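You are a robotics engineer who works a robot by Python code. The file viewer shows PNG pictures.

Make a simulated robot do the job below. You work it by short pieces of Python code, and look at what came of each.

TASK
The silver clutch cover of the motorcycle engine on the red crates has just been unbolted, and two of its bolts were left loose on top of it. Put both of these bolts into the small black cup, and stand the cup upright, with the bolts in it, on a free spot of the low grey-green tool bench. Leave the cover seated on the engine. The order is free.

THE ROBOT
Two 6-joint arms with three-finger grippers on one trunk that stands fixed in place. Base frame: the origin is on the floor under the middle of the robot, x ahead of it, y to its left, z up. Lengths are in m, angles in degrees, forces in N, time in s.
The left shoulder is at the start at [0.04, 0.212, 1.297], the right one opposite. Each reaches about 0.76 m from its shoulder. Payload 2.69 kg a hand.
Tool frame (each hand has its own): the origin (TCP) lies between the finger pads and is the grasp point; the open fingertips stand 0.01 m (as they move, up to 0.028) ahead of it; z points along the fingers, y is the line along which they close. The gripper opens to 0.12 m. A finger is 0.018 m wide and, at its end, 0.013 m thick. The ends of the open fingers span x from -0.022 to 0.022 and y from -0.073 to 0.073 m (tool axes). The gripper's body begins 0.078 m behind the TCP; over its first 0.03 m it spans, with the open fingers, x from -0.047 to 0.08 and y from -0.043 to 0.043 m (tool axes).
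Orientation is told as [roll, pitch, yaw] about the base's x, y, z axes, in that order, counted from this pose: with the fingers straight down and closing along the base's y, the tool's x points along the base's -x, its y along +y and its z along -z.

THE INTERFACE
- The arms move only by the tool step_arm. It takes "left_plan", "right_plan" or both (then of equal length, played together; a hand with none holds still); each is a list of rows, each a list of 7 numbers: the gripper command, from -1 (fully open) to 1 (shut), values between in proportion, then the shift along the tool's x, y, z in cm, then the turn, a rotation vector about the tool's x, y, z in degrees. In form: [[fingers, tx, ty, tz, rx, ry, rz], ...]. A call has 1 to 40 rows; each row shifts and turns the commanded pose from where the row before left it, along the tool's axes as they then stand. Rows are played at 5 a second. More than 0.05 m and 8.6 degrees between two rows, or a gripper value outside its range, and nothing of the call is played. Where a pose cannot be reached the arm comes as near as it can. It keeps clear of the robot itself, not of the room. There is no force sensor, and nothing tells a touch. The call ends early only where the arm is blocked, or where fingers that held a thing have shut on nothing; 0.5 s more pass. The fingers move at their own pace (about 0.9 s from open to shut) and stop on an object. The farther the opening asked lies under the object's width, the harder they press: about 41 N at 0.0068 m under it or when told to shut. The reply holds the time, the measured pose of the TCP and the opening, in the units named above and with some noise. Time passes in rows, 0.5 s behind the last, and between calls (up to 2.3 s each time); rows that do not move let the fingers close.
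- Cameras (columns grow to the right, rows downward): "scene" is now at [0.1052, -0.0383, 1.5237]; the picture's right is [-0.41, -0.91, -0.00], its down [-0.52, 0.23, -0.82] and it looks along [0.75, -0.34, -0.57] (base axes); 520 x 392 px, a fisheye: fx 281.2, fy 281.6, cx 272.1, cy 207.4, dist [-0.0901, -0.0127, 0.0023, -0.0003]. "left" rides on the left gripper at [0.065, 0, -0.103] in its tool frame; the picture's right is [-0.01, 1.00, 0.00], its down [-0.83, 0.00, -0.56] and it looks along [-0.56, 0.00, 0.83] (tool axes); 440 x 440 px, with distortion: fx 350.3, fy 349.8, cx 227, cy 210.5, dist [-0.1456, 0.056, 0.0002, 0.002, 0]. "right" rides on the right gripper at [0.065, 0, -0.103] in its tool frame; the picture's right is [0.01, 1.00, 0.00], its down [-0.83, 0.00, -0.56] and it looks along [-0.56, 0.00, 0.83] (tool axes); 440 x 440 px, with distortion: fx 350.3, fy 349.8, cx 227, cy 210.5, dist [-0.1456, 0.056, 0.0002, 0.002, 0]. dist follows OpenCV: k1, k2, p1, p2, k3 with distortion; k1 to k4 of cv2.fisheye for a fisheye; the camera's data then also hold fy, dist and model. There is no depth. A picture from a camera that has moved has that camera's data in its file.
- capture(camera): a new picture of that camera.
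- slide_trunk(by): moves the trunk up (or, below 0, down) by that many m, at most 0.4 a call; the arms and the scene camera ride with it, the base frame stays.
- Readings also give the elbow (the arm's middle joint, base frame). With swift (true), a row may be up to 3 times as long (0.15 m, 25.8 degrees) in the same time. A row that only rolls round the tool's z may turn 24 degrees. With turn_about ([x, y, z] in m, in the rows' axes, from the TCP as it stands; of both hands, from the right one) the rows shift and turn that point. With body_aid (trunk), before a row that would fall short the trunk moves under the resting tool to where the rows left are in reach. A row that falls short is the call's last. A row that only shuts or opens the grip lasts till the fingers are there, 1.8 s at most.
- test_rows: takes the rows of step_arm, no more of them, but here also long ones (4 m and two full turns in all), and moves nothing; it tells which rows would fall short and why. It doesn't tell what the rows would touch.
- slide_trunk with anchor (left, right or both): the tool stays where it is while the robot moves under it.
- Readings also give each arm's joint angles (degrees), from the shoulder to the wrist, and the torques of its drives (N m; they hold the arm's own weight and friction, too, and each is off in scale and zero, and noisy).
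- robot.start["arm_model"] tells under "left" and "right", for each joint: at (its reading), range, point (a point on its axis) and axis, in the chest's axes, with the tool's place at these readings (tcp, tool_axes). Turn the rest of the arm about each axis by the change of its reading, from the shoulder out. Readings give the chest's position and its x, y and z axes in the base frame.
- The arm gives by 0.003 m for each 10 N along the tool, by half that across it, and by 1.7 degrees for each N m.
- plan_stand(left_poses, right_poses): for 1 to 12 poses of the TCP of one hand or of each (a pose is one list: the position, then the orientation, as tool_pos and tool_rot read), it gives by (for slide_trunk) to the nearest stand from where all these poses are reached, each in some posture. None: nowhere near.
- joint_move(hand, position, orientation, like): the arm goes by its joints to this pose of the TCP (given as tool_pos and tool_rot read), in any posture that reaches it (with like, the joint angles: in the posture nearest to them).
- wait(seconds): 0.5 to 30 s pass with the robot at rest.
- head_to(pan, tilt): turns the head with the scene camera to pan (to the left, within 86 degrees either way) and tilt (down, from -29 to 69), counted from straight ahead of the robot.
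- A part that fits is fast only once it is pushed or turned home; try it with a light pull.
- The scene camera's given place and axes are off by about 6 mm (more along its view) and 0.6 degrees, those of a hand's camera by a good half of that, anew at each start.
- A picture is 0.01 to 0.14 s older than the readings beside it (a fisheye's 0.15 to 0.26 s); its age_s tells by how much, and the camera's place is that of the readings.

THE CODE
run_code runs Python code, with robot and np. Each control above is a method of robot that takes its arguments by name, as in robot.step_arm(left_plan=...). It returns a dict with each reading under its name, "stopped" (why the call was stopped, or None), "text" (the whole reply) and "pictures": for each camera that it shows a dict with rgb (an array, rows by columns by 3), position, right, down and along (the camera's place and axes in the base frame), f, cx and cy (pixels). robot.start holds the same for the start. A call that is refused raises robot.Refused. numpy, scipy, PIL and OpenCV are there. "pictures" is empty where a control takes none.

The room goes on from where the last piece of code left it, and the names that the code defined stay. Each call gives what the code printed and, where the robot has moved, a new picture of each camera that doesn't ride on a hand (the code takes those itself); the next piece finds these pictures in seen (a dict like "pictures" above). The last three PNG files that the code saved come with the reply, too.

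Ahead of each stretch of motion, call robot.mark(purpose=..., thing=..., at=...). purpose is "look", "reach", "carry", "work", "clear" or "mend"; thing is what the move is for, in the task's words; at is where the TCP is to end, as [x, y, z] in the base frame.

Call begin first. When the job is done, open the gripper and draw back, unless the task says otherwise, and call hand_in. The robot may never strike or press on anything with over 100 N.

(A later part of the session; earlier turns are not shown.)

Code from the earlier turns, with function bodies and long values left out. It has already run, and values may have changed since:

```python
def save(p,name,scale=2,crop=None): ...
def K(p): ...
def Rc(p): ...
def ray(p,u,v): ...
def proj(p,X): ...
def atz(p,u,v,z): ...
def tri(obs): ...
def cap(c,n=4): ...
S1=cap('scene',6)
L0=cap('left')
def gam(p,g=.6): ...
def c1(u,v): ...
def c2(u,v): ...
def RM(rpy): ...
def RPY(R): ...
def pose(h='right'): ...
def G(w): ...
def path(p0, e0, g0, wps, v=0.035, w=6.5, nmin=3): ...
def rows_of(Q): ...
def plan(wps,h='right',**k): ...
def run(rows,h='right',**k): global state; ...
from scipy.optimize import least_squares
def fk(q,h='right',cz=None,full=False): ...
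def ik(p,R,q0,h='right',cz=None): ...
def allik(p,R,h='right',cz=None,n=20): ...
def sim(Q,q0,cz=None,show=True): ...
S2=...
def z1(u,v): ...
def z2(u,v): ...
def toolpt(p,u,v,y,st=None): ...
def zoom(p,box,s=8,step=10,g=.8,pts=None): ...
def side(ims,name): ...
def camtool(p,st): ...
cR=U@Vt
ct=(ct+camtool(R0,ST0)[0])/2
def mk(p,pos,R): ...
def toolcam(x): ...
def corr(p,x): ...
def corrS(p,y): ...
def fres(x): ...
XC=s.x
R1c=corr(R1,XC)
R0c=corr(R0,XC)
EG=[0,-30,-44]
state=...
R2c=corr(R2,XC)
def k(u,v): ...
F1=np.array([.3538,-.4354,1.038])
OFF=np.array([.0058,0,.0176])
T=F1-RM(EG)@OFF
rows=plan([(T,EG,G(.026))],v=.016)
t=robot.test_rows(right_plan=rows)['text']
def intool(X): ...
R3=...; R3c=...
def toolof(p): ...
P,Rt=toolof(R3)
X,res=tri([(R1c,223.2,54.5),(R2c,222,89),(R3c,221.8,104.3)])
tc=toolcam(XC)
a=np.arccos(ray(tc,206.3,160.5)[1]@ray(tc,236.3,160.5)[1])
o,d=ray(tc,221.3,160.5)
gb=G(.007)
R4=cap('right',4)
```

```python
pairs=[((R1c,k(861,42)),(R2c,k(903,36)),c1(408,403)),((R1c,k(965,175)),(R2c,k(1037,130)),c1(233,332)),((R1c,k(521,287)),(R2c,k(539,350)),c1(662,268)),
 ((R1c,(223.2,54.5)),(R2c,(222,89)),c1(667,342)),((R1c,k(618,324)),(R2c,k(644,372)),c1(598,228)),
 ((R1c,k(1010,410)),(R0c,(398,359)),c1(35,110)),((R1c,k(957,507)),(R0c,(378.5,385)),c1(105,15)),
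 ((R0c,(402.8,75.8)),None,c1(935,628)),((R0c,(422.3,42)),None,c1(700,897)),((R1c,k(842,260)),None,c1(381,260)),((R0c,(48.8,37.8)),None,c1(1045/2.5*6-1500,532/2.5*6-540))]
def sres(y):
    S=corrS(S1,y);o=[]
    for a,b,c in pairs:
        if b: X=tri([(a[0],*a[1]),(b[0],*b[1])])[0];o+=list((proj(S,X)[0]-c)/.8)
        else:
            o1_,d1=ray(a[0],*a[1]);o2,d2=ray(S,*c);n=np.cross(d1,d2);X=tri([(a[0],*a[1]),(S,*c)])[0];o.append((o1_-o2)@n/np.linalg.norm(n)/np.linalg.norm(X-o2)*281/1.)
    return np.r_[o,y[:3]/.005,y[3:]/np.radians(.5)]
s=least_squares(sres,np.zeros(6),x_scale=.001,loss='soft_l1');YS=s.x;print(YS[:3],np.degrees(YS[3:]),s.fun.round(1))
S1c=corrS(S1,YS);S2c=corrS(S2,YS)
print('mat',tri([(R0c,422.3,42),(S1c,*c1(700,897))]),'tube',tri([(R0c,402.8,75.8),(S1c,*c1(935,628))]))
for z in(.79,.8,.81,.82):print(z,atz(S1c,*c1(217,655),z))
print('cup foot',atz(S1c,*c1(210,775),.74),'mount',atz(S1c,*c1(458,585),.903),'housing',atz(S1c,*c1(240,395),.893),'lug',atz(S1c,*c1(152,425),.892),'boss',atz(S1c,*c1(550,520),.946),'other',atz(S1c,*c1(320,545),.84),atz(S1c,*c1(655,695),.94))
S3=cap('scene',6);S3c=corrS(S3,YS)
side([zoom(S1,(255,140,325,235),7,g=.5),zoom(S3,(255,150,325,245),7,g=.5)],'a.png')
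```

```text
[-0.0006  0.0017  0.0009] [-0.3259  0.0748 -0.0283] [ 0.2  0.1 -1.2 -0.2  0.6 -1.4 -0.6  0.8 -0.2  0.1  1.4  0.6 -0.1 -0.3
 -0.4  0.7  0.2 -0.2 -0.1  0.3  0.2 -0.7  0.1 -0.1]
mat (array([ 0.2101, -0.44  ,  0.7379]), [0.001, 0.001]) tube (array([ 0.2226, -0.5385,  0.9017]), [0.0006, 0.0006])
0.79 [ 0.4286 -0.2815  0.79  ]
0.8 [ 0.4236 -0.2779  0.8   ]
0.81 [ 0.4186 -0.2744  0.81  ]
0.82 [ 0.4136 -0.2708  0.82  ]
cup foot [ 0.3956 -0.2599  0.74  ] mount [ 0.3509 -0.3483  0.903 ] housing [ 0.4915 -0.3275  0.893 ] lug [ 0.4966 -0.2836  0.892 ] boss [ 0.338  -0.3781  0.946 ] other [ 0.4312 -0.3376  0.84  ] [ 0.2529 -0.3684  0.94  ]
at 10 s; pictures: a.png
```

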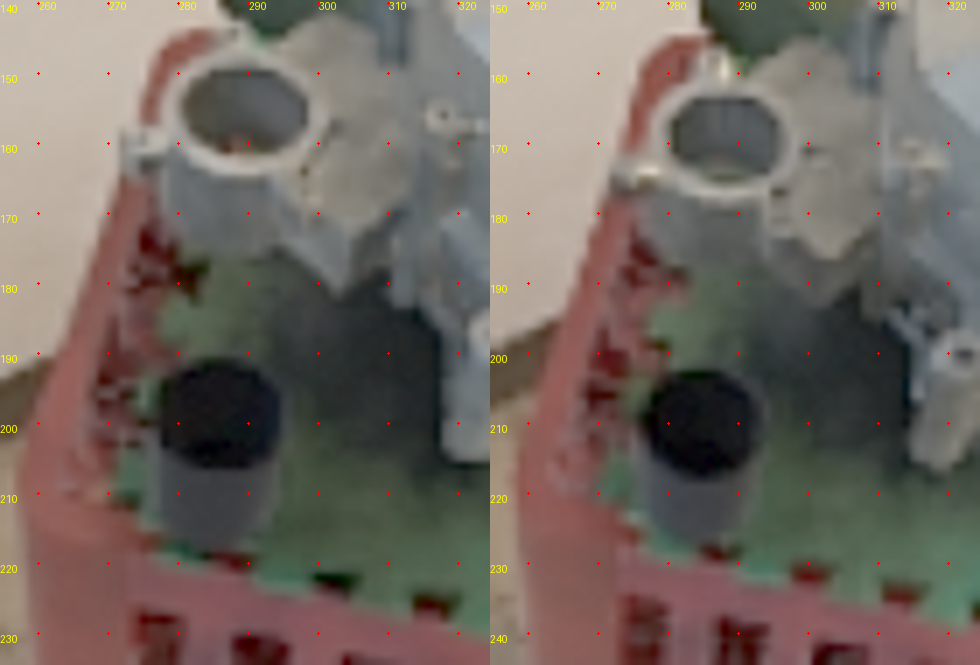

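```python
EC=[0,-30,-22]
WP=[([.351,-.430,1.085],[0,-30,-44],gb),([.385,-.345,1.075],[0,-30,-31],gb),([.39,-.275,1.01],[0,-30,-23],gb),([.383,-.262,.925],EC,gb)]
Q=path(*pose(),gb,WP,v=.028);o=sim(Q,state['right_joint angles'])
rows=rows_of(Q);t=robot.test_rows(right_plan=rows)['text'];print(len(rows),t)
if t.startswith('every'):
    robot.mark(purpose='carry',thing='first bolt into the small black cup',at=[.415,-.274,.85])
    run(rows);R5=cap('right',6);R5c=corr(R5,XC);save(gam(R5,.7),'r.png',2.4)
```

```text
[ 0.351 -0.435  1.056] [ -0. -30. -44.] [ -3.  54. 125.  29. -97.  67.] 0.0
[ 0.351 -0.434  1.068] [ -0. -30. -44.] [ -2.  56. 127.  32. -99.  69.] 0.0
[ 0.351 -0.431  1.085] [ -0. -30. -44.] [   0.   58.  129.   34. -101.   70.] 0.0
[ 0.357 -0.415  1.084] [  0. -30. -42.] [   3.   52.  129.   31. -105.   65.] 0.0
[ 0.371 -0.386  1.081] [  0. -30. -37.] [   8.   41.  130.   24. -111.   54.] 0.0
[ 0.383 -0.355  1.077] [  0. -30. -32.] [  11.   31.  130.   16. -114.   44.] 0.0
[ 0.386 -0.331  1.07 ] [  0. -30. -29.] [  11.   24.  130.   10. -114.   36.] 0.0
[ 0.388 -0.307  1.053] [  0. -30. -26.] [   9.   16.  130.    3. -112.   29.] 0.0
[ 0.39  -0.286  1.03 ] [  0. -30. -24.] [   6.   10.  128.   -3. -107.   24.] 0.0
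[ 0.39  -0.274  1.007] [  0. -30. -23.] [   3.    6.  125.   -6. -101.   22.] 0.0
[ 0.389 -0.268  0.983] [  0. -30. -22.] [  1.   4. 122.  -8. -94.  21.] 0.0
[ 0.387 -0.264  0.955] [  0. -30. -22.] [ -2.   3. 118.  -9. -88.  21.] 0.0
[ 0.384 -0.262  0.935] [  0. -30. -22.] [ -4.   2. 114.  -9. -83.  22.] 0.0
[ 0.383 -0.262  0.925] [  0. -30. -22.] [ -4.   2. 113.  -9. -80.  22.] 0.0
13 every row is in reach
stopped None t 13.0 [0.3844, -0.2608, 0.9243] [-0.3, -30.1, -21.6] w 0.011 q [-4.5, 1.7, 0.0, 112.3, -9.6, -79.7, 21.5] tau [4.88, 1.79, 0.69, 7.27, -0.18, 0.78, -0.11] chest [-0.0001, -0.0012, 1.3615]
at 13 s; pictures: scene, r.png
```

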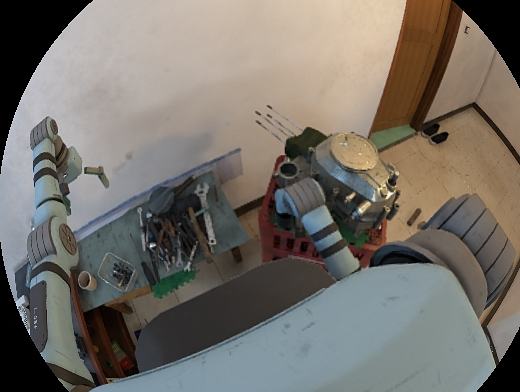

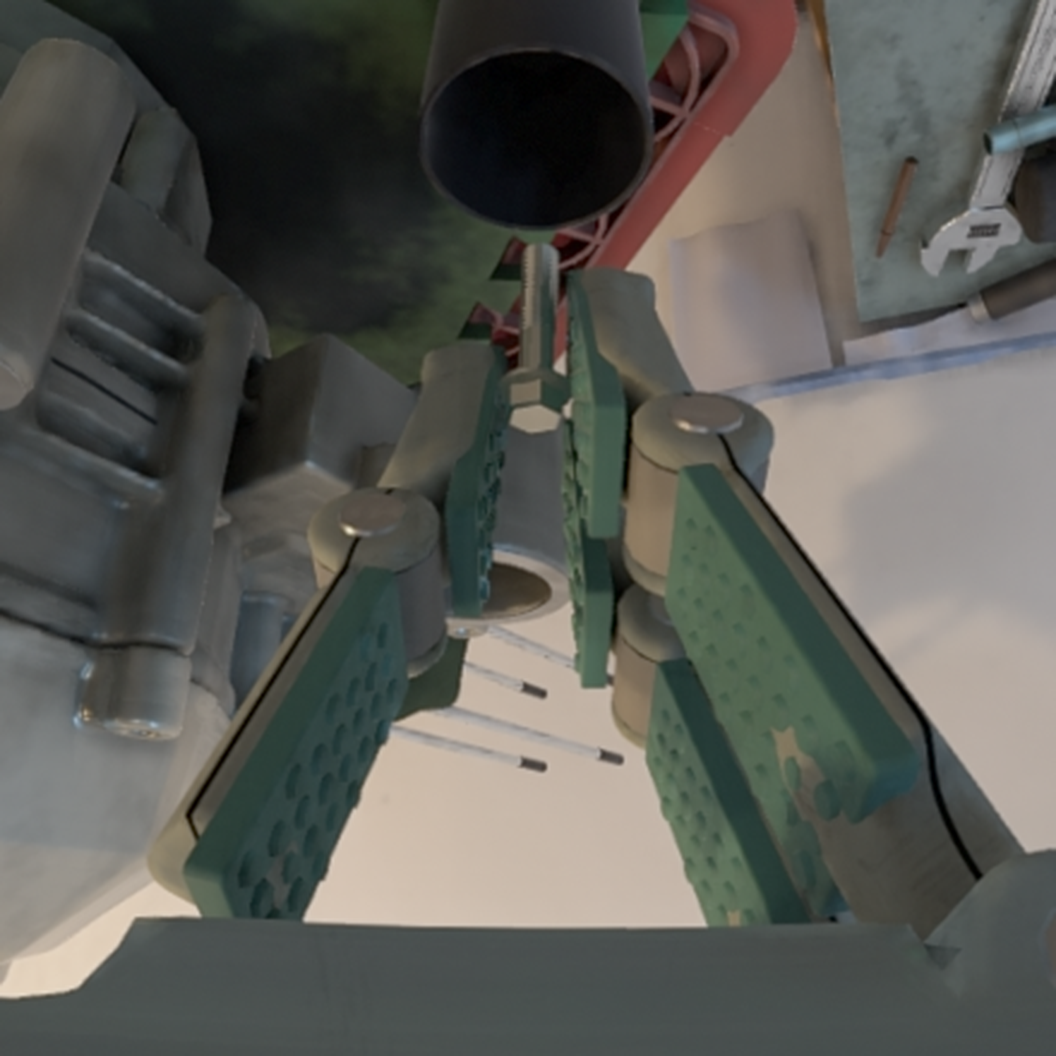

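```python
rim5=[k(*a) for a in[(419,135),(430,97),(470,61),(535,47),(600,62),(642,100),(653,142),(642,181),(600,217),(537,231),(475,215),(432,178)]]
def fitc(p,pts,z):
    X=np.array([atz(p,*a,z)[:2] for a in pts]);A=np.c_[2*X,np.ones(len(X))];s=np.linalg.lstsq(A,(X**2).sum(1),rcond=None)[0];r=np.sqrt(s[2]+s[:2]@s[:2])
    return s[:2],round(r,4),round(np.std(np.linalg.norm(X-s[:2],axis=1)),5)
for z in(.79,.8,.81,.82,.83):print(z,fitc(R5c,rim5,z),atz(S1c,286,198.7,z)[:2],np.linalg.norm(atz(S1c,277,198.7,z)-atz(S1c,295.2,198.7,z))/2)
zoom(R5,(160,0,290,110),7,g=.6,pts=rim5).save('a.png')
print('bench punch',tri([(R5c,*k(911,160)),(S1c,*c2(772,317))]),tri([(R5c,*k(879,256)),(S1c,*c2(761,234))]),'corner',tri([(R5c,*k(860,322)),(S1c,*c2(745,160))]))
print('L0-R5 punch',tri([(R5c,*k(911,160)),(L0,39,135.5)]), 'pen',tri([(R5c,*k(988,143)),(L0,51,128)]))
```

```text
0.79 (array([ 0.4328, -0.2838]), np.float64(0.0322), np.float64(0.00031)) [ 0.4284 -0.2822] 0.02649226031640446
0.8 (array([ 0.425 , -0.2806]), np.float64(0.0305), np.float64(0.0003)) [ 0.4234 -0.2786] 0.026111450924353307
0.81 (array([ 0.4173, -0.2773]), np.float64(0.0288), np.float64(0.00028)) [ 0.4184 -0.2751] 0.0257306415323021
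0.82 (array([ 0.4095, -0.2741]), np.float64(0.0271), np.float64(0.00026)) [ 0.4134 -0.2715] 0.025349832140250977
0.83 (array([ 0.4017, -0.2708]), np.float64(0.0254), np.float64(0.00025)) [ 0.4084 -0.2679] 0.024969022748199825
bench punch (array([ 0.732 , -0.134 ,  0.5259]), [0.0004, 0.0004]) (array([ 0.8095, -0.1595,  0.5359]), [0.0015, 0.0015]) corner (array([ 0.8984, -0.1783,  0.5288]), [0.0, 0.0])
L0-R5 punch (array([ 0.7124, -0.1377,  0.5457]), [0.0002, 0.0002]) pen (array([ 0.69  , -0.0971,  0.5695]), [0.0004, 0.0004])
at 13 s; pictures: a.png
```

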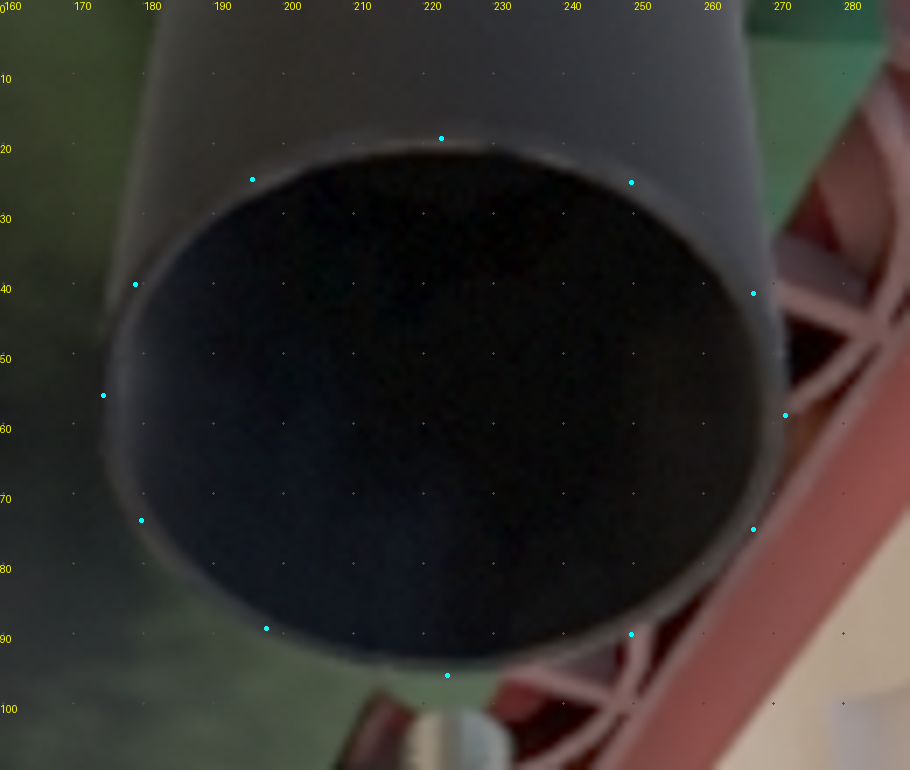

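```python
BO=np.array([.005,0,.019])
T=np.array([.413,-.2755,.835+.029])-RM(EC)@BO
run(plan([(T,EC,gb)],v=.025));R6=cap('right',6);R6c=corr(R6,XC);save(gam(R6,.7),'r.png',2.4)
zoom(R6,(140,0,310,190),6,g=.55).save('a.png')
```

```text
stopped None t 14.3 [0.4078, -0.2739, 0.8834] [0.3, -30.0, -22.3] w 0.011 q [-0.6, 4.0, 0.0, 98.2, -7.7, -69.8, 24.2] tau [5.94, 3.19, 0.63, 7.48, -0.12, 0.73, -0.13] chest [-0.0001, -0.001, 1.3615]
at 14 s; pictures: scene, r.png, a.png
```

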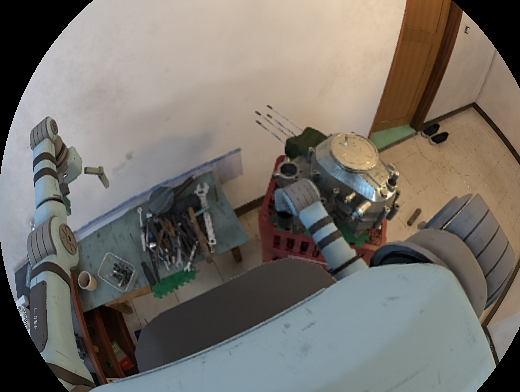

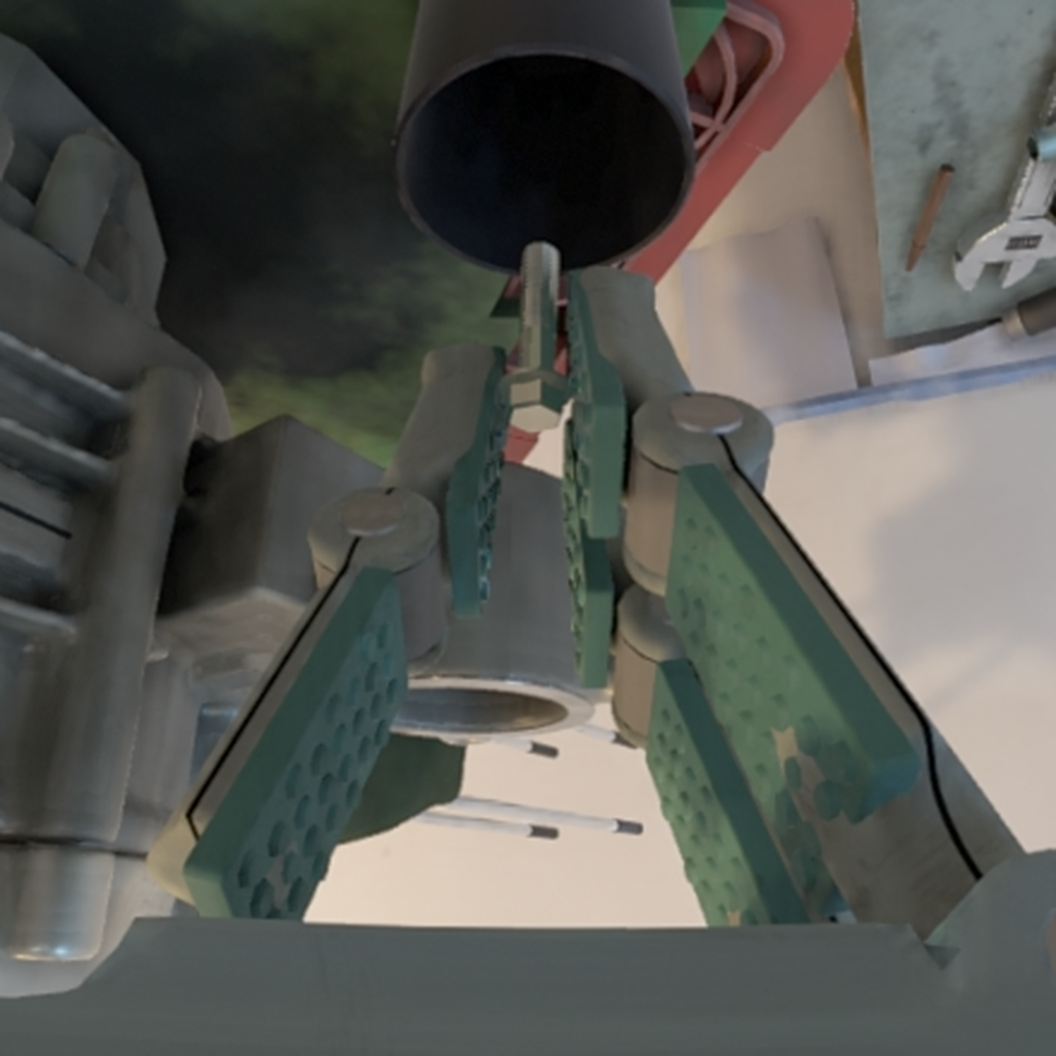

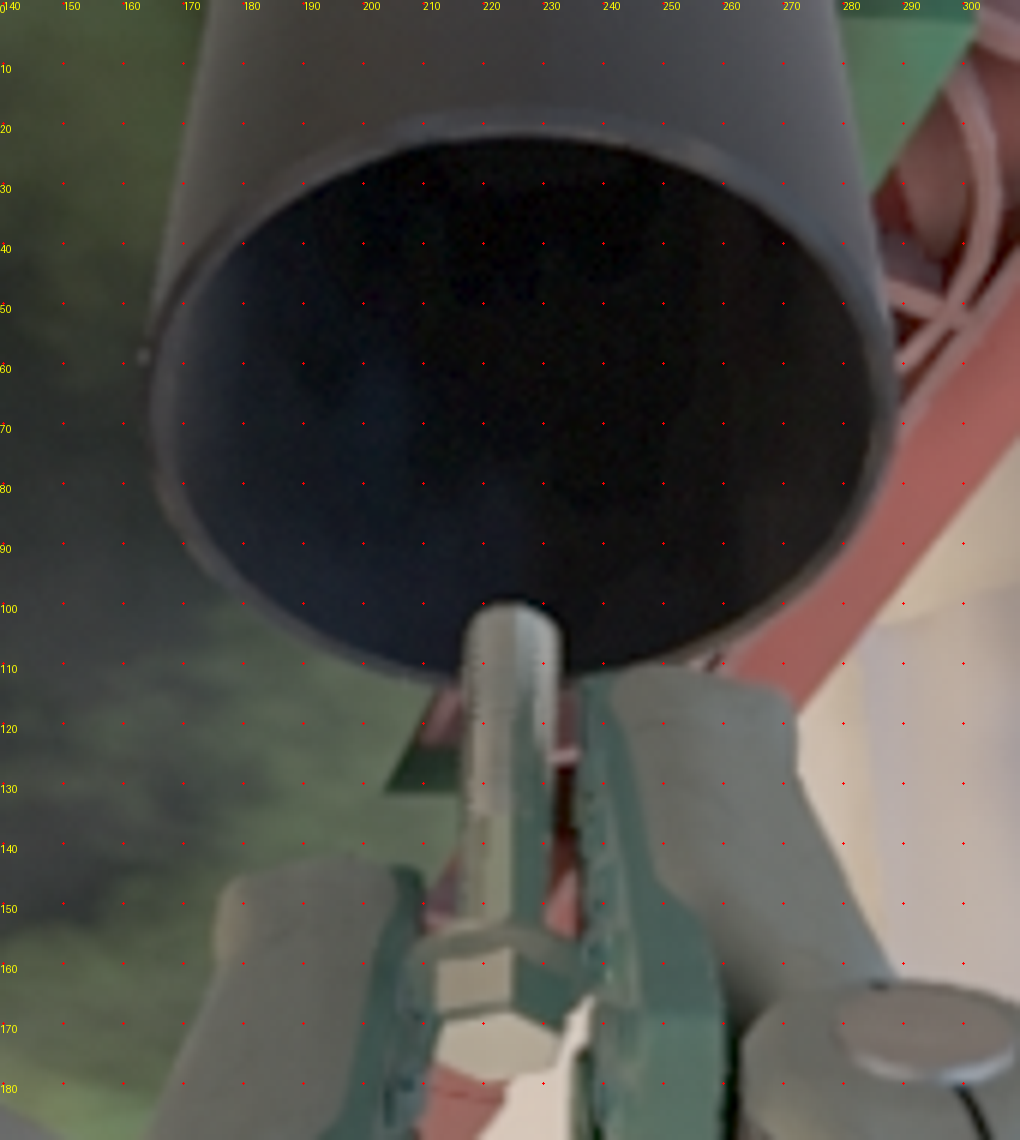

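```python
from scipy.ndimage import map_coordinates,gaussian_filter
a6=lambda u,v:(140+u/6-.5,v/6-.5);a5=lambda u,v:(160+u/7-.5,v/7-.5)
out6=[a6(*a) for a in[(149,400),(897,400),(525,121),(400,683),(720,652),(190,540),(858,530),(290,635)]]
out5=[a5(*a) for a in[(103,410),(788,415),(447,139),(447,671),(142,522),(752,528),(266,632),(632,630)]]
for z in(.79,.8,.81,.815,.82,.83):print(z,fitc(R5c,out5,z),fitc(R6c,out6,z))
print('mat',tri([(R5c,*k(688,15)),(R6c,*k(725,8))]),tri([(R5c,*k(490,279)),(R6c,*k(490,317))]))
print('block',tri([(R5c,*k(328,334)),(R6c,*k(285,415))]),tri([(R5c,*k(308,462)),(R6c,*k(254,588))]))
```

```text
0.79 (array([ 0.4327, -0.2838]), np.float64(0.0321), np.float64(0.00035)) (array([ 0.4344, -0.2841]), np.float64(0.0335), np.float64(0.00016))
0.8 (array([ 0.4249, -0.2806]), np.float64(0.0304), np.float64(0.00033)) (array([ 0.4261, -0.2807]), np.float64(0.0312), np.float64(0.00015))
0.81 (array([ 0.4172, -0.2773]), np.float64(0.0287), np.float64(0.00031)) (array([ 0.4177, -0.2773]), np.float64(0.029), np.float64(0.00014))
0.815 (array([ 0.4133, -0.2757]), np.float64(0.0279), np.float64(0.0003)) (array([ 0.4136, -0.2756]), np.float64(0.0278), np.float64(0.00013))
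0.82 (array([ 0.4094, -0.274 ]), np.float64(0.027), np.float64(0.00029)) (array([ 0.4094, -0.2739]), np.float64(0.0267), np.float64(0.00013))
0.83 (array([ 0.4017, -0.2708]), np.float64(0.0253), np.float64(0.00027)) (array([ 0.4011, -0.2706]), np.float64(0.0245), np.float64(0.00011))
mat (array([ 0.4384, -0.2382,  0.7429]), [0.0001, 0.0001]) (array([ 0.5142, -0.3365,  0.7539]), [0.0002, 0.0002])
block (array([ 0.4227, -0.3361,  0.8477]), [0.0001, 0.0001]) (array([ 0.4212, -0.335 ,  0.886 ]), [0.0002, 0.0002])
at 14 s; pictures: none, as the robot has not moved
```

```python
CUP=np.array([.4143,-.276,.814]);fw=np.array([np.cos(np.radians(-22)),np.sin(np.radians(-22)),0])
TD=CUP+fw*.003+[0,0,.0135]-RM(EC)@BO;print(TD)
rows=plan([(TD,EC,gb)],v=.02);go=G(.019)
rows+=[[gb,0,0,0,0,0,0]]*2+[[go,0,0,0,0,0,0]]
run(rows);R7=cap('right',4);save(gam(R7,.6),'r.png',2.4)
```

```text
[ 0.4123 -0.2752  0.8465]
stopped None t 16.1 [0.4118, -0.2755, 0.8466] [-0.3, -29.9, -21.5] w 0.0188 q [0.7, 3.6, 0.0, 88.2, -8.8, -61.4, 24.8] tau [7.29, 2.88, 0.84, 7.01, -0.09, 0.75, -0.1] chest [-0.0001, -0.001, 1.3615]
at 16 s; pictures: scene, r.png
```

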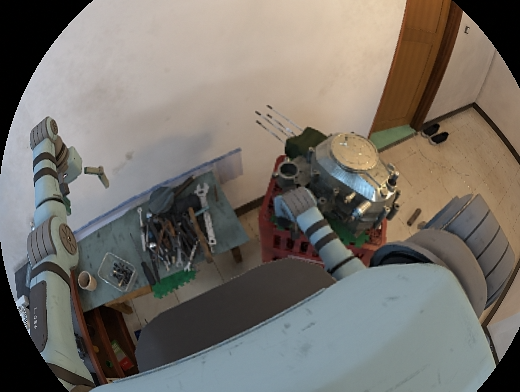

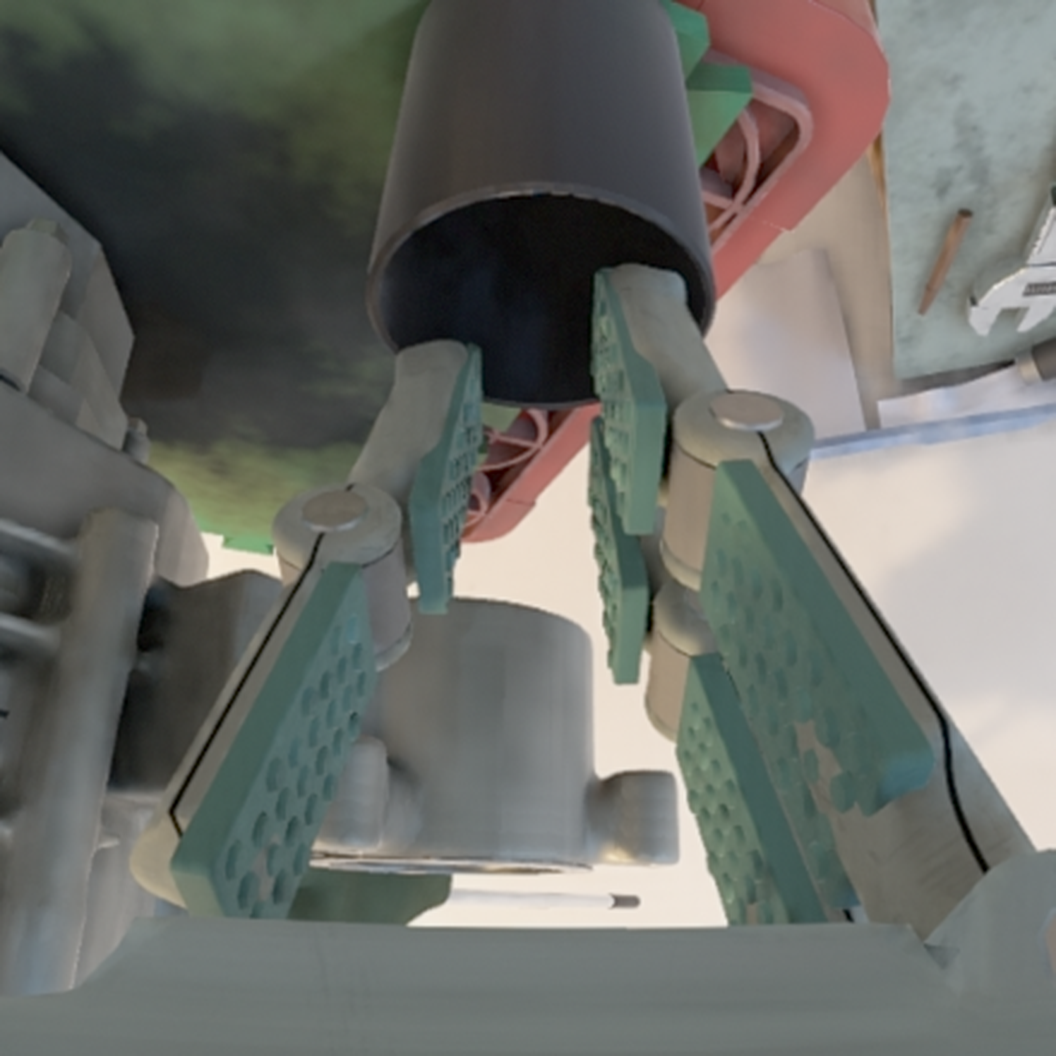

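```python
EG2=[0,-30,-38]
F2=np.array([.4192,-.4549,1.0375]);OFF=np.array([.0058,0,.018])
T2=F2-RM(EG2)@OFF;P2=T2-RM(EG2)[:,2]*.04;g3=G(.03)
WP=[([.405,-.272,.90],EC,go),([.40,-.282,1.015],EC,g3),([.398,-.36,1.08],[0,-30,-28],g3),(P2,EG2,g3)]
Q=path(*pose(),go,WP,v=.033);o=sim(Q,state['right_joint angles'])
rows=rows_of(Q);t=robot.test_rows(right_plan=rows)['text'];print(len(rows),t)
if t.startswith('every') and max(e for q,e in o)<.1:
    robot.mark(purpose='reach',thing='second bolt on the clutch cover',at=T2.tolist())
    run(rows);R8=cap('right',6);R8c=corr(R8,XC);save(R8,'r.png',2)
    zoom(R8,(150,50,300,230),6,pts=proj(R8c,[F2,F2-[0,0,.029]])).save('a.png')
    S4=cap('scene',6);zoom(S4,(255,170,325,245),10,g=.5).save('s.png')
```

```text
[ 0.412 -0.276  0.847] [ -0. -30. -22.] [  1.   4.  88.  -9. -61.  25.] 0.0
[ 0.41  -0.274  0.857] [ -0. -30. -22.] [  0.   4.  91.  -8. -64.  24.] 0.0
[ 0.407 -0.273  0.878] [ -0. -30. -22.] [ -1.   4.  97.  -8. -69.  24.] 0.0
[ 0.404 -0.272  0.91 ] [  0. -30. -22.] [ -1.   4. 105.  -7. -77.  23.] 0.0
[ 0.403 -0.273  0.944] [  0. -30. -22.] [  0.   5. 112.  -7. -85.  22.] 0.0
[ 0.401 -0.276  0.977] [  0. -30. -22.] [  2.   6. 118.  -5. -93.  22.] 0.0
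[ 0.4   -0.281  1.007] [  0. -30. -22.] [   5.    8.  123.   -3. -100.   22.] 0.0
[ 0.399 -0.291  1.033] [  0. -30. -22.] [   8.   12.  126.    0. -106.   24.] 0.0
[ 0.399 -0.315  1.057] [  0. -30. -24.] [  10.   20.  128.    8. -111.   30.] 0.0
[ 0.398 -0.346  1.075] [  0. -30. -27.] [  12.   30.  127.   17. -111.   37.] 0.0
[ 0.398 -0.375  1.083] [  0. -30. -30.] [  12.   38.  125.   23. -109.   44.] 0.0
[ 0.399 -0.406  1.089] [  0. -30. -33.] [  12.   45.  122.   28. -105.   49.] 0.0
[ 0.4   -0.429  1.09 ] [  0. -30. -36.] [  12.   48.  119.   31. -102.   51.] 0.0
[ 0.4   -0.44   1.091] [  0. -30. -38.] [  11.   50.  117.   32. -101.   52.] 0.0
13 every row is in reach
stopped None t 19.7 [0.3995, -0.4392, 1.0905] [0.6, -30.1, -38.6] w 0.0297 q [10.7, 51.1, 0.0, 117.9, 32.5, -100.4, 53.8] tau [7.16, 10.79, 0.74, 3.61, -0.44, 0.54, -0.13] chest [-0.0003, -0.0009, 1.3615]
at 20 s; pictures: scene, r.png, a.png, s.png
```

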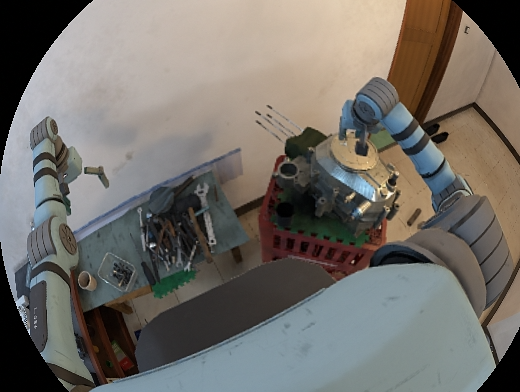

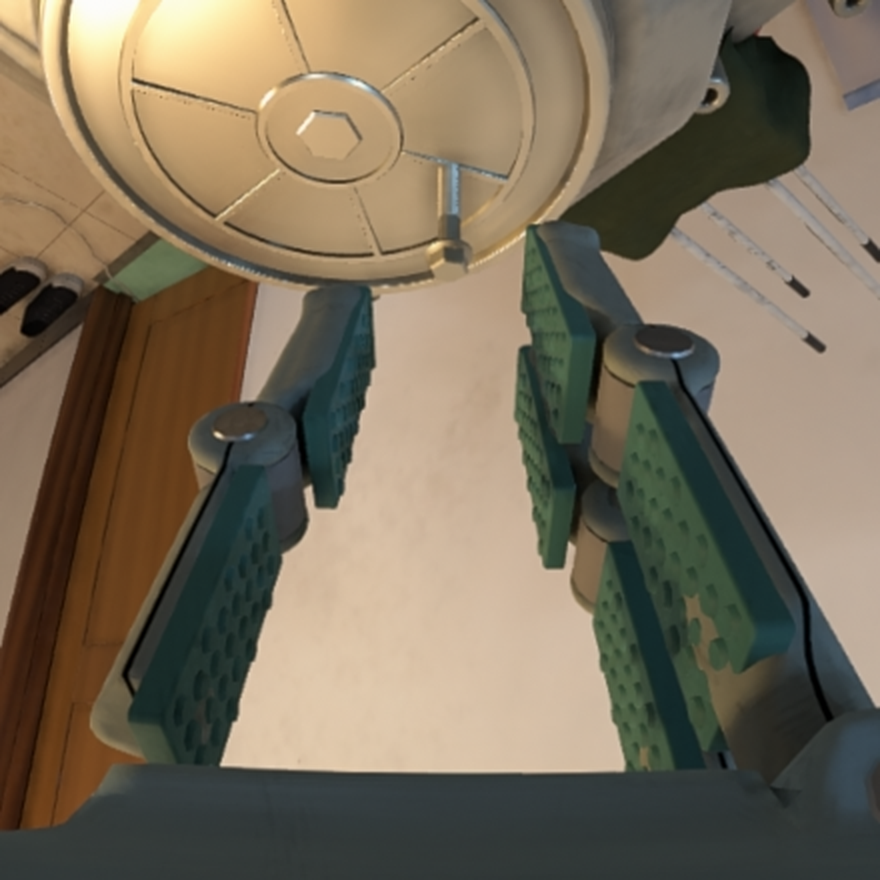

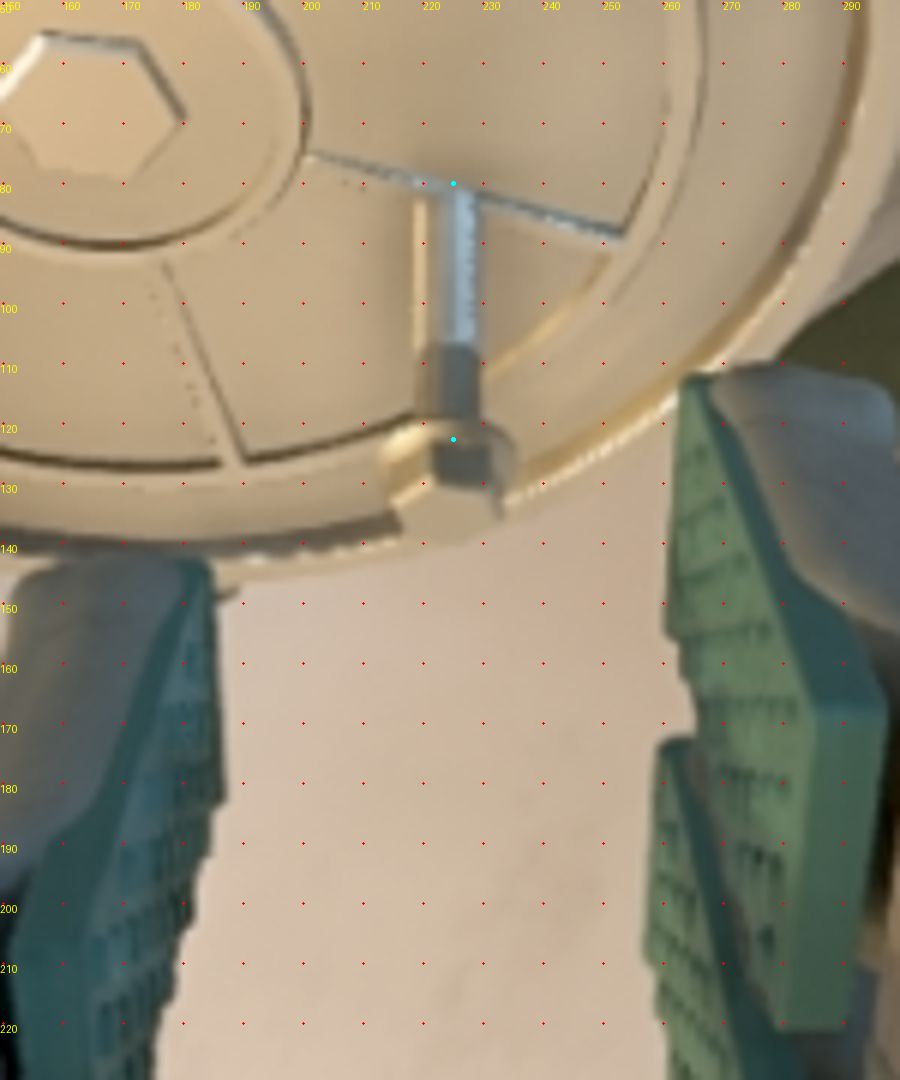

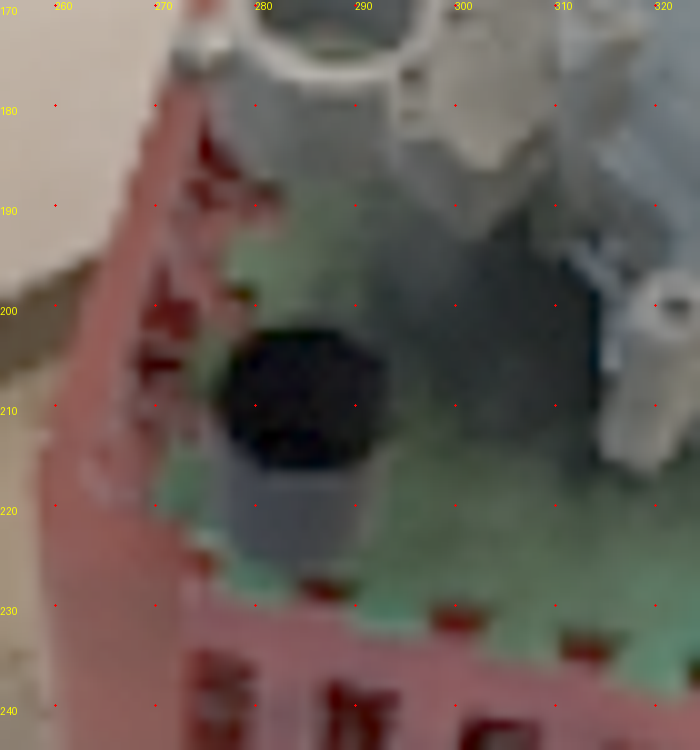

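```python
print(tri([(R1c,258.5,163.5),(R8c,224,126.5)]),tri([(R1c,257,134.3),(R2c,268.2,154.8),(R8c,224,84.3)]))
for z in(1.0365,1.0375,1.038):print(atz(R8c,224,126.5,z),atz(R1c,258.5,163.5,z),atz(R8c,224,84.3,z-.029))
print('centre',atz(R8c,164.3,63.8,1.0108),atz(R1c,*k(521,287),1.0108),'spoke',atz(R8c,66.3,40,1.0081),tri([(R8c,66.3,40),(R1c,*k(362,242)),(R2c,*k(370,322))]))
P,Rt=toolof(R8);print(P,RPY(Rt),pose())
for i in range(3):
    P,Rt=toolof(robot.capture(camera='right')['pictures']['right']);print(P,RPY(Rt))
a=np.arccos(ray(tc,212.2,126.5)[1]@ray(tc,235.7,126.5)[1]);o,d=ray(R8c,224,126.5);print(o+d*.0114/a)
```

```text
(array([ 0.4154, -0.4529,  1.0421]), [0.001, 0.001]) (array([ 0.4203, -0.4559,  1.0086]), [0.0009, 0.0004, 0.0011])
[ 0.422  -0.4578  1.0365] [ 0.4195 -0.4555  1.0365] [ 0.4219 -0.4578  1.0075]
[ 0.421  -0.457   1.0375] [ 0.4185 -0.4549  1.0375] [ 0.4212 -0.4572  1.0085]
[ 0.4206 -0.4567  1.038 ] [ 0.4181 -0.4546  1.038 ] [ 0.4208 -0.4569  1.009 ]
centre [ 0.3906 -0.4702  1.0108] [ 0.3893 -0.4684  1.0108] spoke [ 0.3521 -0.497   1.0081] (array([ 0.3518, -0.495 ,  1.0086]), [0.0012, 0.0006, 0.0007])
[ 0.3992 -0.4406  1.0923] [  0.5355 -30.0069 -38.533 ] (array([ 0.3995, -0.4392,  1.0905]), array([  0.6, -30.1, -38.6]))
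[ 0.3992 -0.4406  1.0923] [  0.5355 -30.0069 -38.533 ]
[ 0.3992 -0.4406  1.0923] [  0.5355 -30.0069 -38.533 ]
[ 0.3992 -0.4406  1.0923] [  0.5355 -30.0069 -38.533 ]
[ 0.4214 -0.4573  1.0371]
at 20 s; pictures: none, as the robot has not moved
```

```python
F2=np.array([.4209,-.4563,1.0368]);T2=F2-RM(EG2)@OFF
run(plan([(T2,EG2,G(.025))],v=.016));R9=cap('right',6);R9c=corr(R9,XC);print(T2,toolof(R9)[0],intool(F2))
side([zoom(R9,(180,90,270,190),6),zoom(R3,(180,90,270,190),6)],'a.png')
```

```text
stopped None t 21.1 [0.418, -0.4544, 1.0538] [-0.1, -29.9, -37.8] w 0.0267 q [11.0, 45.6, 0.0, 108.4, 26.5, -93.8, 46.4] tau [7.83, 10.82, 0.55, 5.15, -0.36, 0.61, -0.07] chest [-0.0001, -0.0011, 1.3615]
[ 0.4178 -0.4539  1.0553] [ 0.4172 -0.4549  1.0546] [0.0055 0.0003 0.0165]
at 21 s; pictures: scene, a.png
```

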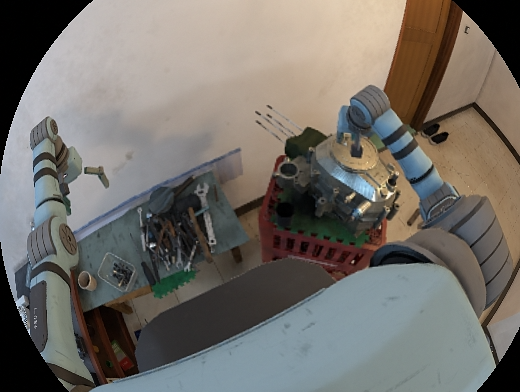

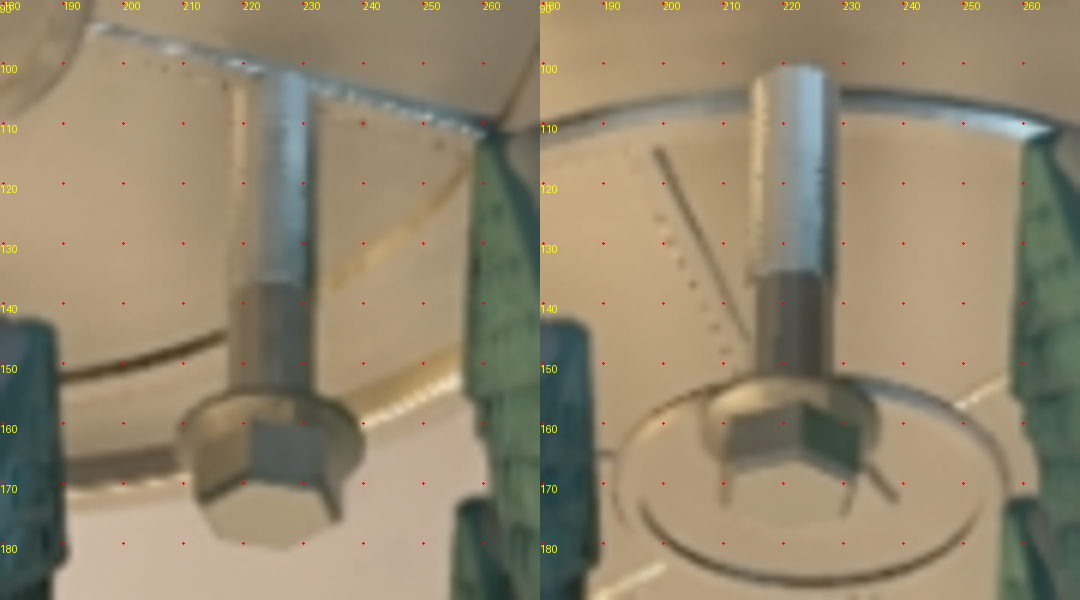

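```python
run([[G(.018),.03,.05,0,0,0,0],[gb,0,0,0,0,0,0],[gb,0,0,0,0,0,0]])
R10=cap('right',4);side([zoom(R10,(180,90,270,190),6),zoom(R4,(180,90,270,190),6)],'a.png')
```

```text
stopped None t 22.3 [0.4179, -0.4543, 1.0541] [-0.1, -29.9, -37.8] w 0.0106 q [11.0, 45.6, 0.0, 108.5, 26.5, -93.9, 46.4] tau [8.17, 9.9, 0.91, 4.62, -0.36, 0.59, -0.12] chest [-0.0002, -0.0011, 1.3615]
at 22 s; pictures: scene, a.png
```

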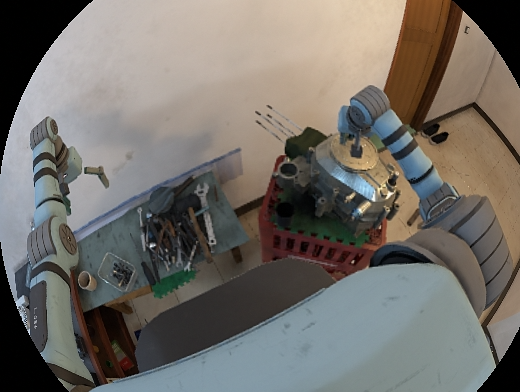

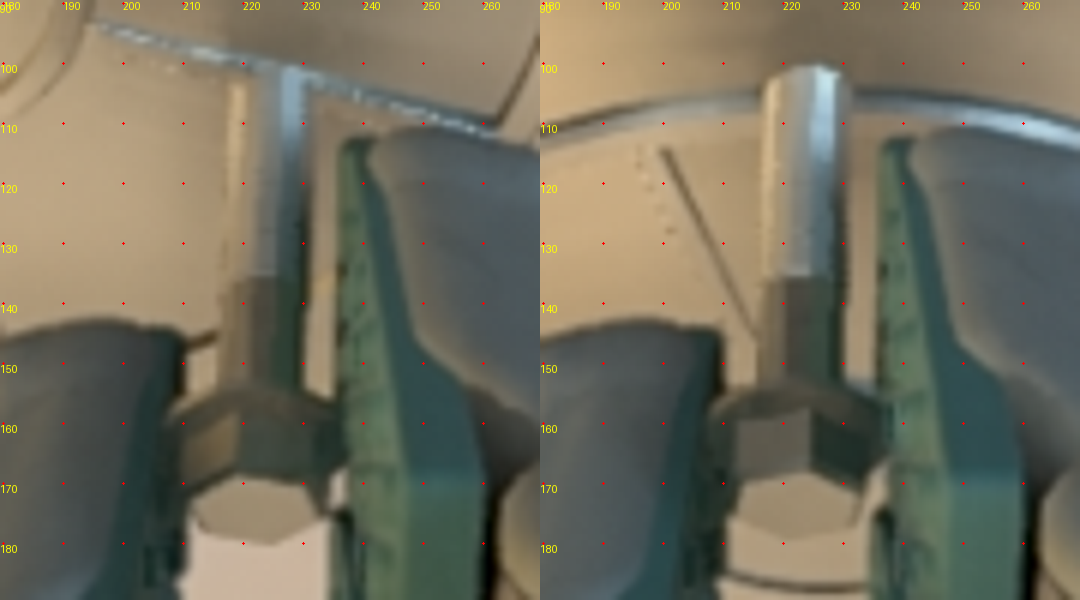

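```python
TD2=TD+[0,0,.002]
WP=[([.416,-.449,1.083],EG2,gb),([.402,-.355,1.076],[0,-30,-29],gb),([.40,-.28,1.01],EC,gb),([.410,-.2745,.90],EC,gb),(TD2,EC,gb)]
Q=path(*pose(),gb,WP,v=.028);o=sim(Q,state['right_joint angles'],show=False)
rows=rows_of(Q);t=robot.test_rows(right_plan=rows)['text'];print(len(rows),t)
if t.startswith('every') and max(e for q,e in o)<.1:
    robot.mark(purpose='carry',thing='second bolt into the small black cup',at=TD2.tolist())
    run(rows);R11=cap('right',4);R11c=corr(R11,XC);save(gam(R11,.6),'r.png',2)
```

```text
16 every row is in reach
stopped None t 26.0 [0.4107, -0.2782, 0.8473] [-0.2, -30.1, -21.9] w 0.0106 q [0.4, 4.0, 0.0, 88.7, -8.6, -61.5, 25.3] tau [7.27, 3.1, 0.84, 7.32, -0.13, 0.75, -0.09] chest [-0.0001, -0.001, 1.3615]
at 26 s; pictures: scene, r.png
```

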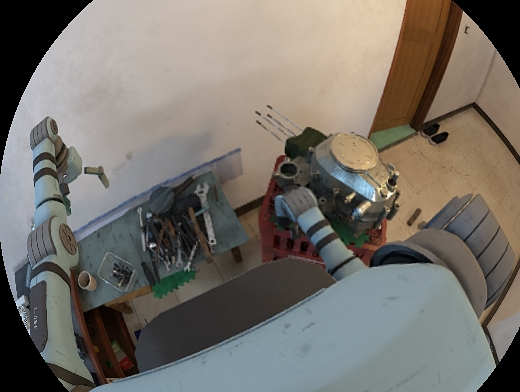

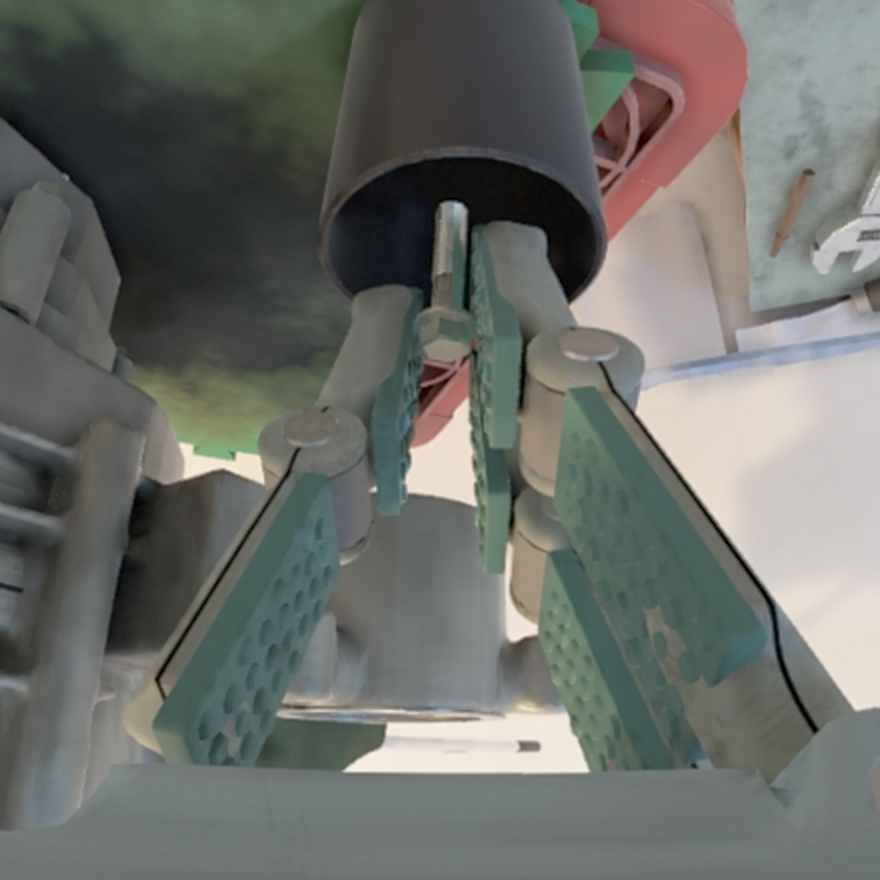

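```python
run([[go,0,0,0,0,0,0]]);R12=cap('right',4);R12c=corr(R12,XC);save(gam(R12,.6),'r.png',2)
R7c=corr(R7,XC)
print('crate corner',[atz(R7c,*k(*a),.73) for a in[(888,75),(880,130),(868,5),(720,295)]],atz(S1c,*c1(48,720),.73),atz(S1c,*c1(75,755),.73))
print('punch',tri([(R5c,*k(911,160)),(R6c,*k(947,168)),(R7c,*k(964,213)),(L0,39,135.5),(S1c,*c2(772,317))]))
print('punch tip',tri([(R5c,*k(879,256)),(R6c,*k(908,270)),(R7c,*k(921,313)),(S1c,*c2(761,234))]))
print('bench',[atz(S1c,*c2(*a),.538) for a in[(942,520),(745,160),(765,520),(735,400),(762,570),(745,630)]])
print('edge',[atz(R5c,*k(*a),.538) for a in[(826,0),(845,170),(860,322),(1035,0),(1005,100)]])
for yaw in(5,-5,-12,-22):
    print(yaw,robot.plan_stand(right_poses=[[.56,-.125,.59,0,-30,yaw],[.56,-.125,.66,0,-30,yaw]])['text'])
    for c in(1.10,1.06,1.02):
        q,e=ik(np.array([.56,-.125,.59]),RM([0,-30,yaw]),state['right_joint angles'],cz=c);pts=fk(q,cz=c,full=True)[2];print('  ',c,q.round(0),round(e,1),pts[3],pts[5])
```

```text
stopped None t 26.5 [0.4097, -0.2775, 0.8495] [-0.2, -30.1, -21.9] w 0.0187 q [0.4, 4.0, 0.0, 88.9, -8.5, -61.7, 25.3] tau [6.8, 2.74, 0.67, 6.95, -0.18, 0.7, -0.12] chest [-0.0001, -0.0009, 1.3615]
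crate corner [array([ 0.4549, -0.2064,  0.73  ]), array([ 0.4706, -0.209 ,  0.73  ]), array([ 0.4354, -0.2097,  0.73  ]), array([ 0.5195, -0.2592,  0.73  ])] [ 0.4686 -0.2072  0.73  ] [ 0.4438 -0.2094  0.73  ]
punch (array([ 0.7148, -0.1366,  0.5447]), [0.0014, 0.0011, 0.0013, 0.0027, 0.006])
punch tip (array([ 0.8091, -0.1602,  0.5375]), [0.0005, 0.0013, 0.001, 0.0026])
bench [array([ 0.4955, -0.1715,  0.538 ]), array([ 0.8905, -0.1769,  0.538 ]), array([ 0.561 , -0.0539,  0.538 ]), array([ 0.668 , -0.0752,  0.538 ]), array([ 0.525 , -0.0347,  0.538 ]), array([ 0.488, -0.003,  0.538])]
edge [array([ 0.5866, -0.1786,  0.538 ]), array([ 0.7146, -0.1789,  0.538 ]), array([ 0.8859, -0.1792,  0.538 ]), array([ 0.6232, -0.0683,  0.538 ]), array([ 0.6883, -0.0791,  0.538 ])]
5 by: -0.4
   1.1 [ 37.  -9.   0.  33. -10. -41.   4.] 0.0 [ 0.2365 -0.1677  0.886 ] [ 0.4503 -0.1345  0.7809]
   1.06 [ 32. -10.   0.  52.  -9. -55.   1.] 0.0 [ 0.2166 -0.1631  0.8303] [ 0.4503 -0.1345  0.7809]
   1.02 [ 31. -11.   0.  64.  -9. -65.  -0.] 0.0 [ 0.2111 -0.1586  0.7871] [ 0.4503 -0.1345  0.7809]
-5 by: -0.3
   1.1 [ 39. -11.   0.  29. -21. -40.  22.] 0.0 [ 0.2422 -0.1574  0.8938] [ 0.4503 -0.1153  0.7809]
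   1.06 [ 33. -12.   0.  50. -18. -54.  16.] 0.0 [ 0.2187 -0.1517  0.8346] [ 0.4503 -0.1153  0.7809]
   1.02 [ 31. -13.   0.  62. -17. -65.  12.] 0.0 [ 0.212  -0.1463  0.791 ] [ 0.4503 -0.1153  0.7809]
-12 by: None
   1.1 [ 43. -12.   0.  21. -29. -38.  37.] 0.0 [ 0.2545 -0.1511  0.9087] [ 0.4523 -0.102   0.7809]
   1.06 [ 34. -13.   0.  47. -24. -55.  26.] 0.0 [ 0.2232 -0.1446  0.8403] [ 0.4523 -0.102   0.7809]
   1.02 [ 32. -15.   0.  60. -23. -65.  21.] 0.0 [ 0.215  -0.1386  0.7957] [ 0.4523 -0.102   0.7809]
-22 by: None
   1.1 [ 47. -14.   0.  12. -39. -38.  56.] 5.6 [ 0.2663 -0.1439  0.9254] [ 0.4515 -0.0876  0.7827]
   1.06 [ 38. -15.   0.  40. -32. -55.  42.] 0.0 [ 0.2347 -0.1362  0.8534] [ 0.4579 -0.0836  0.7809]
   1.02 [ 35. -17.   0.  55. -30. -65.  35.] 0.0 [ 0.2231 -0.1295  0.8056] [ 0.4579 -0.0836  0.7809]
at 27 s; pictures: scene, r.png
```

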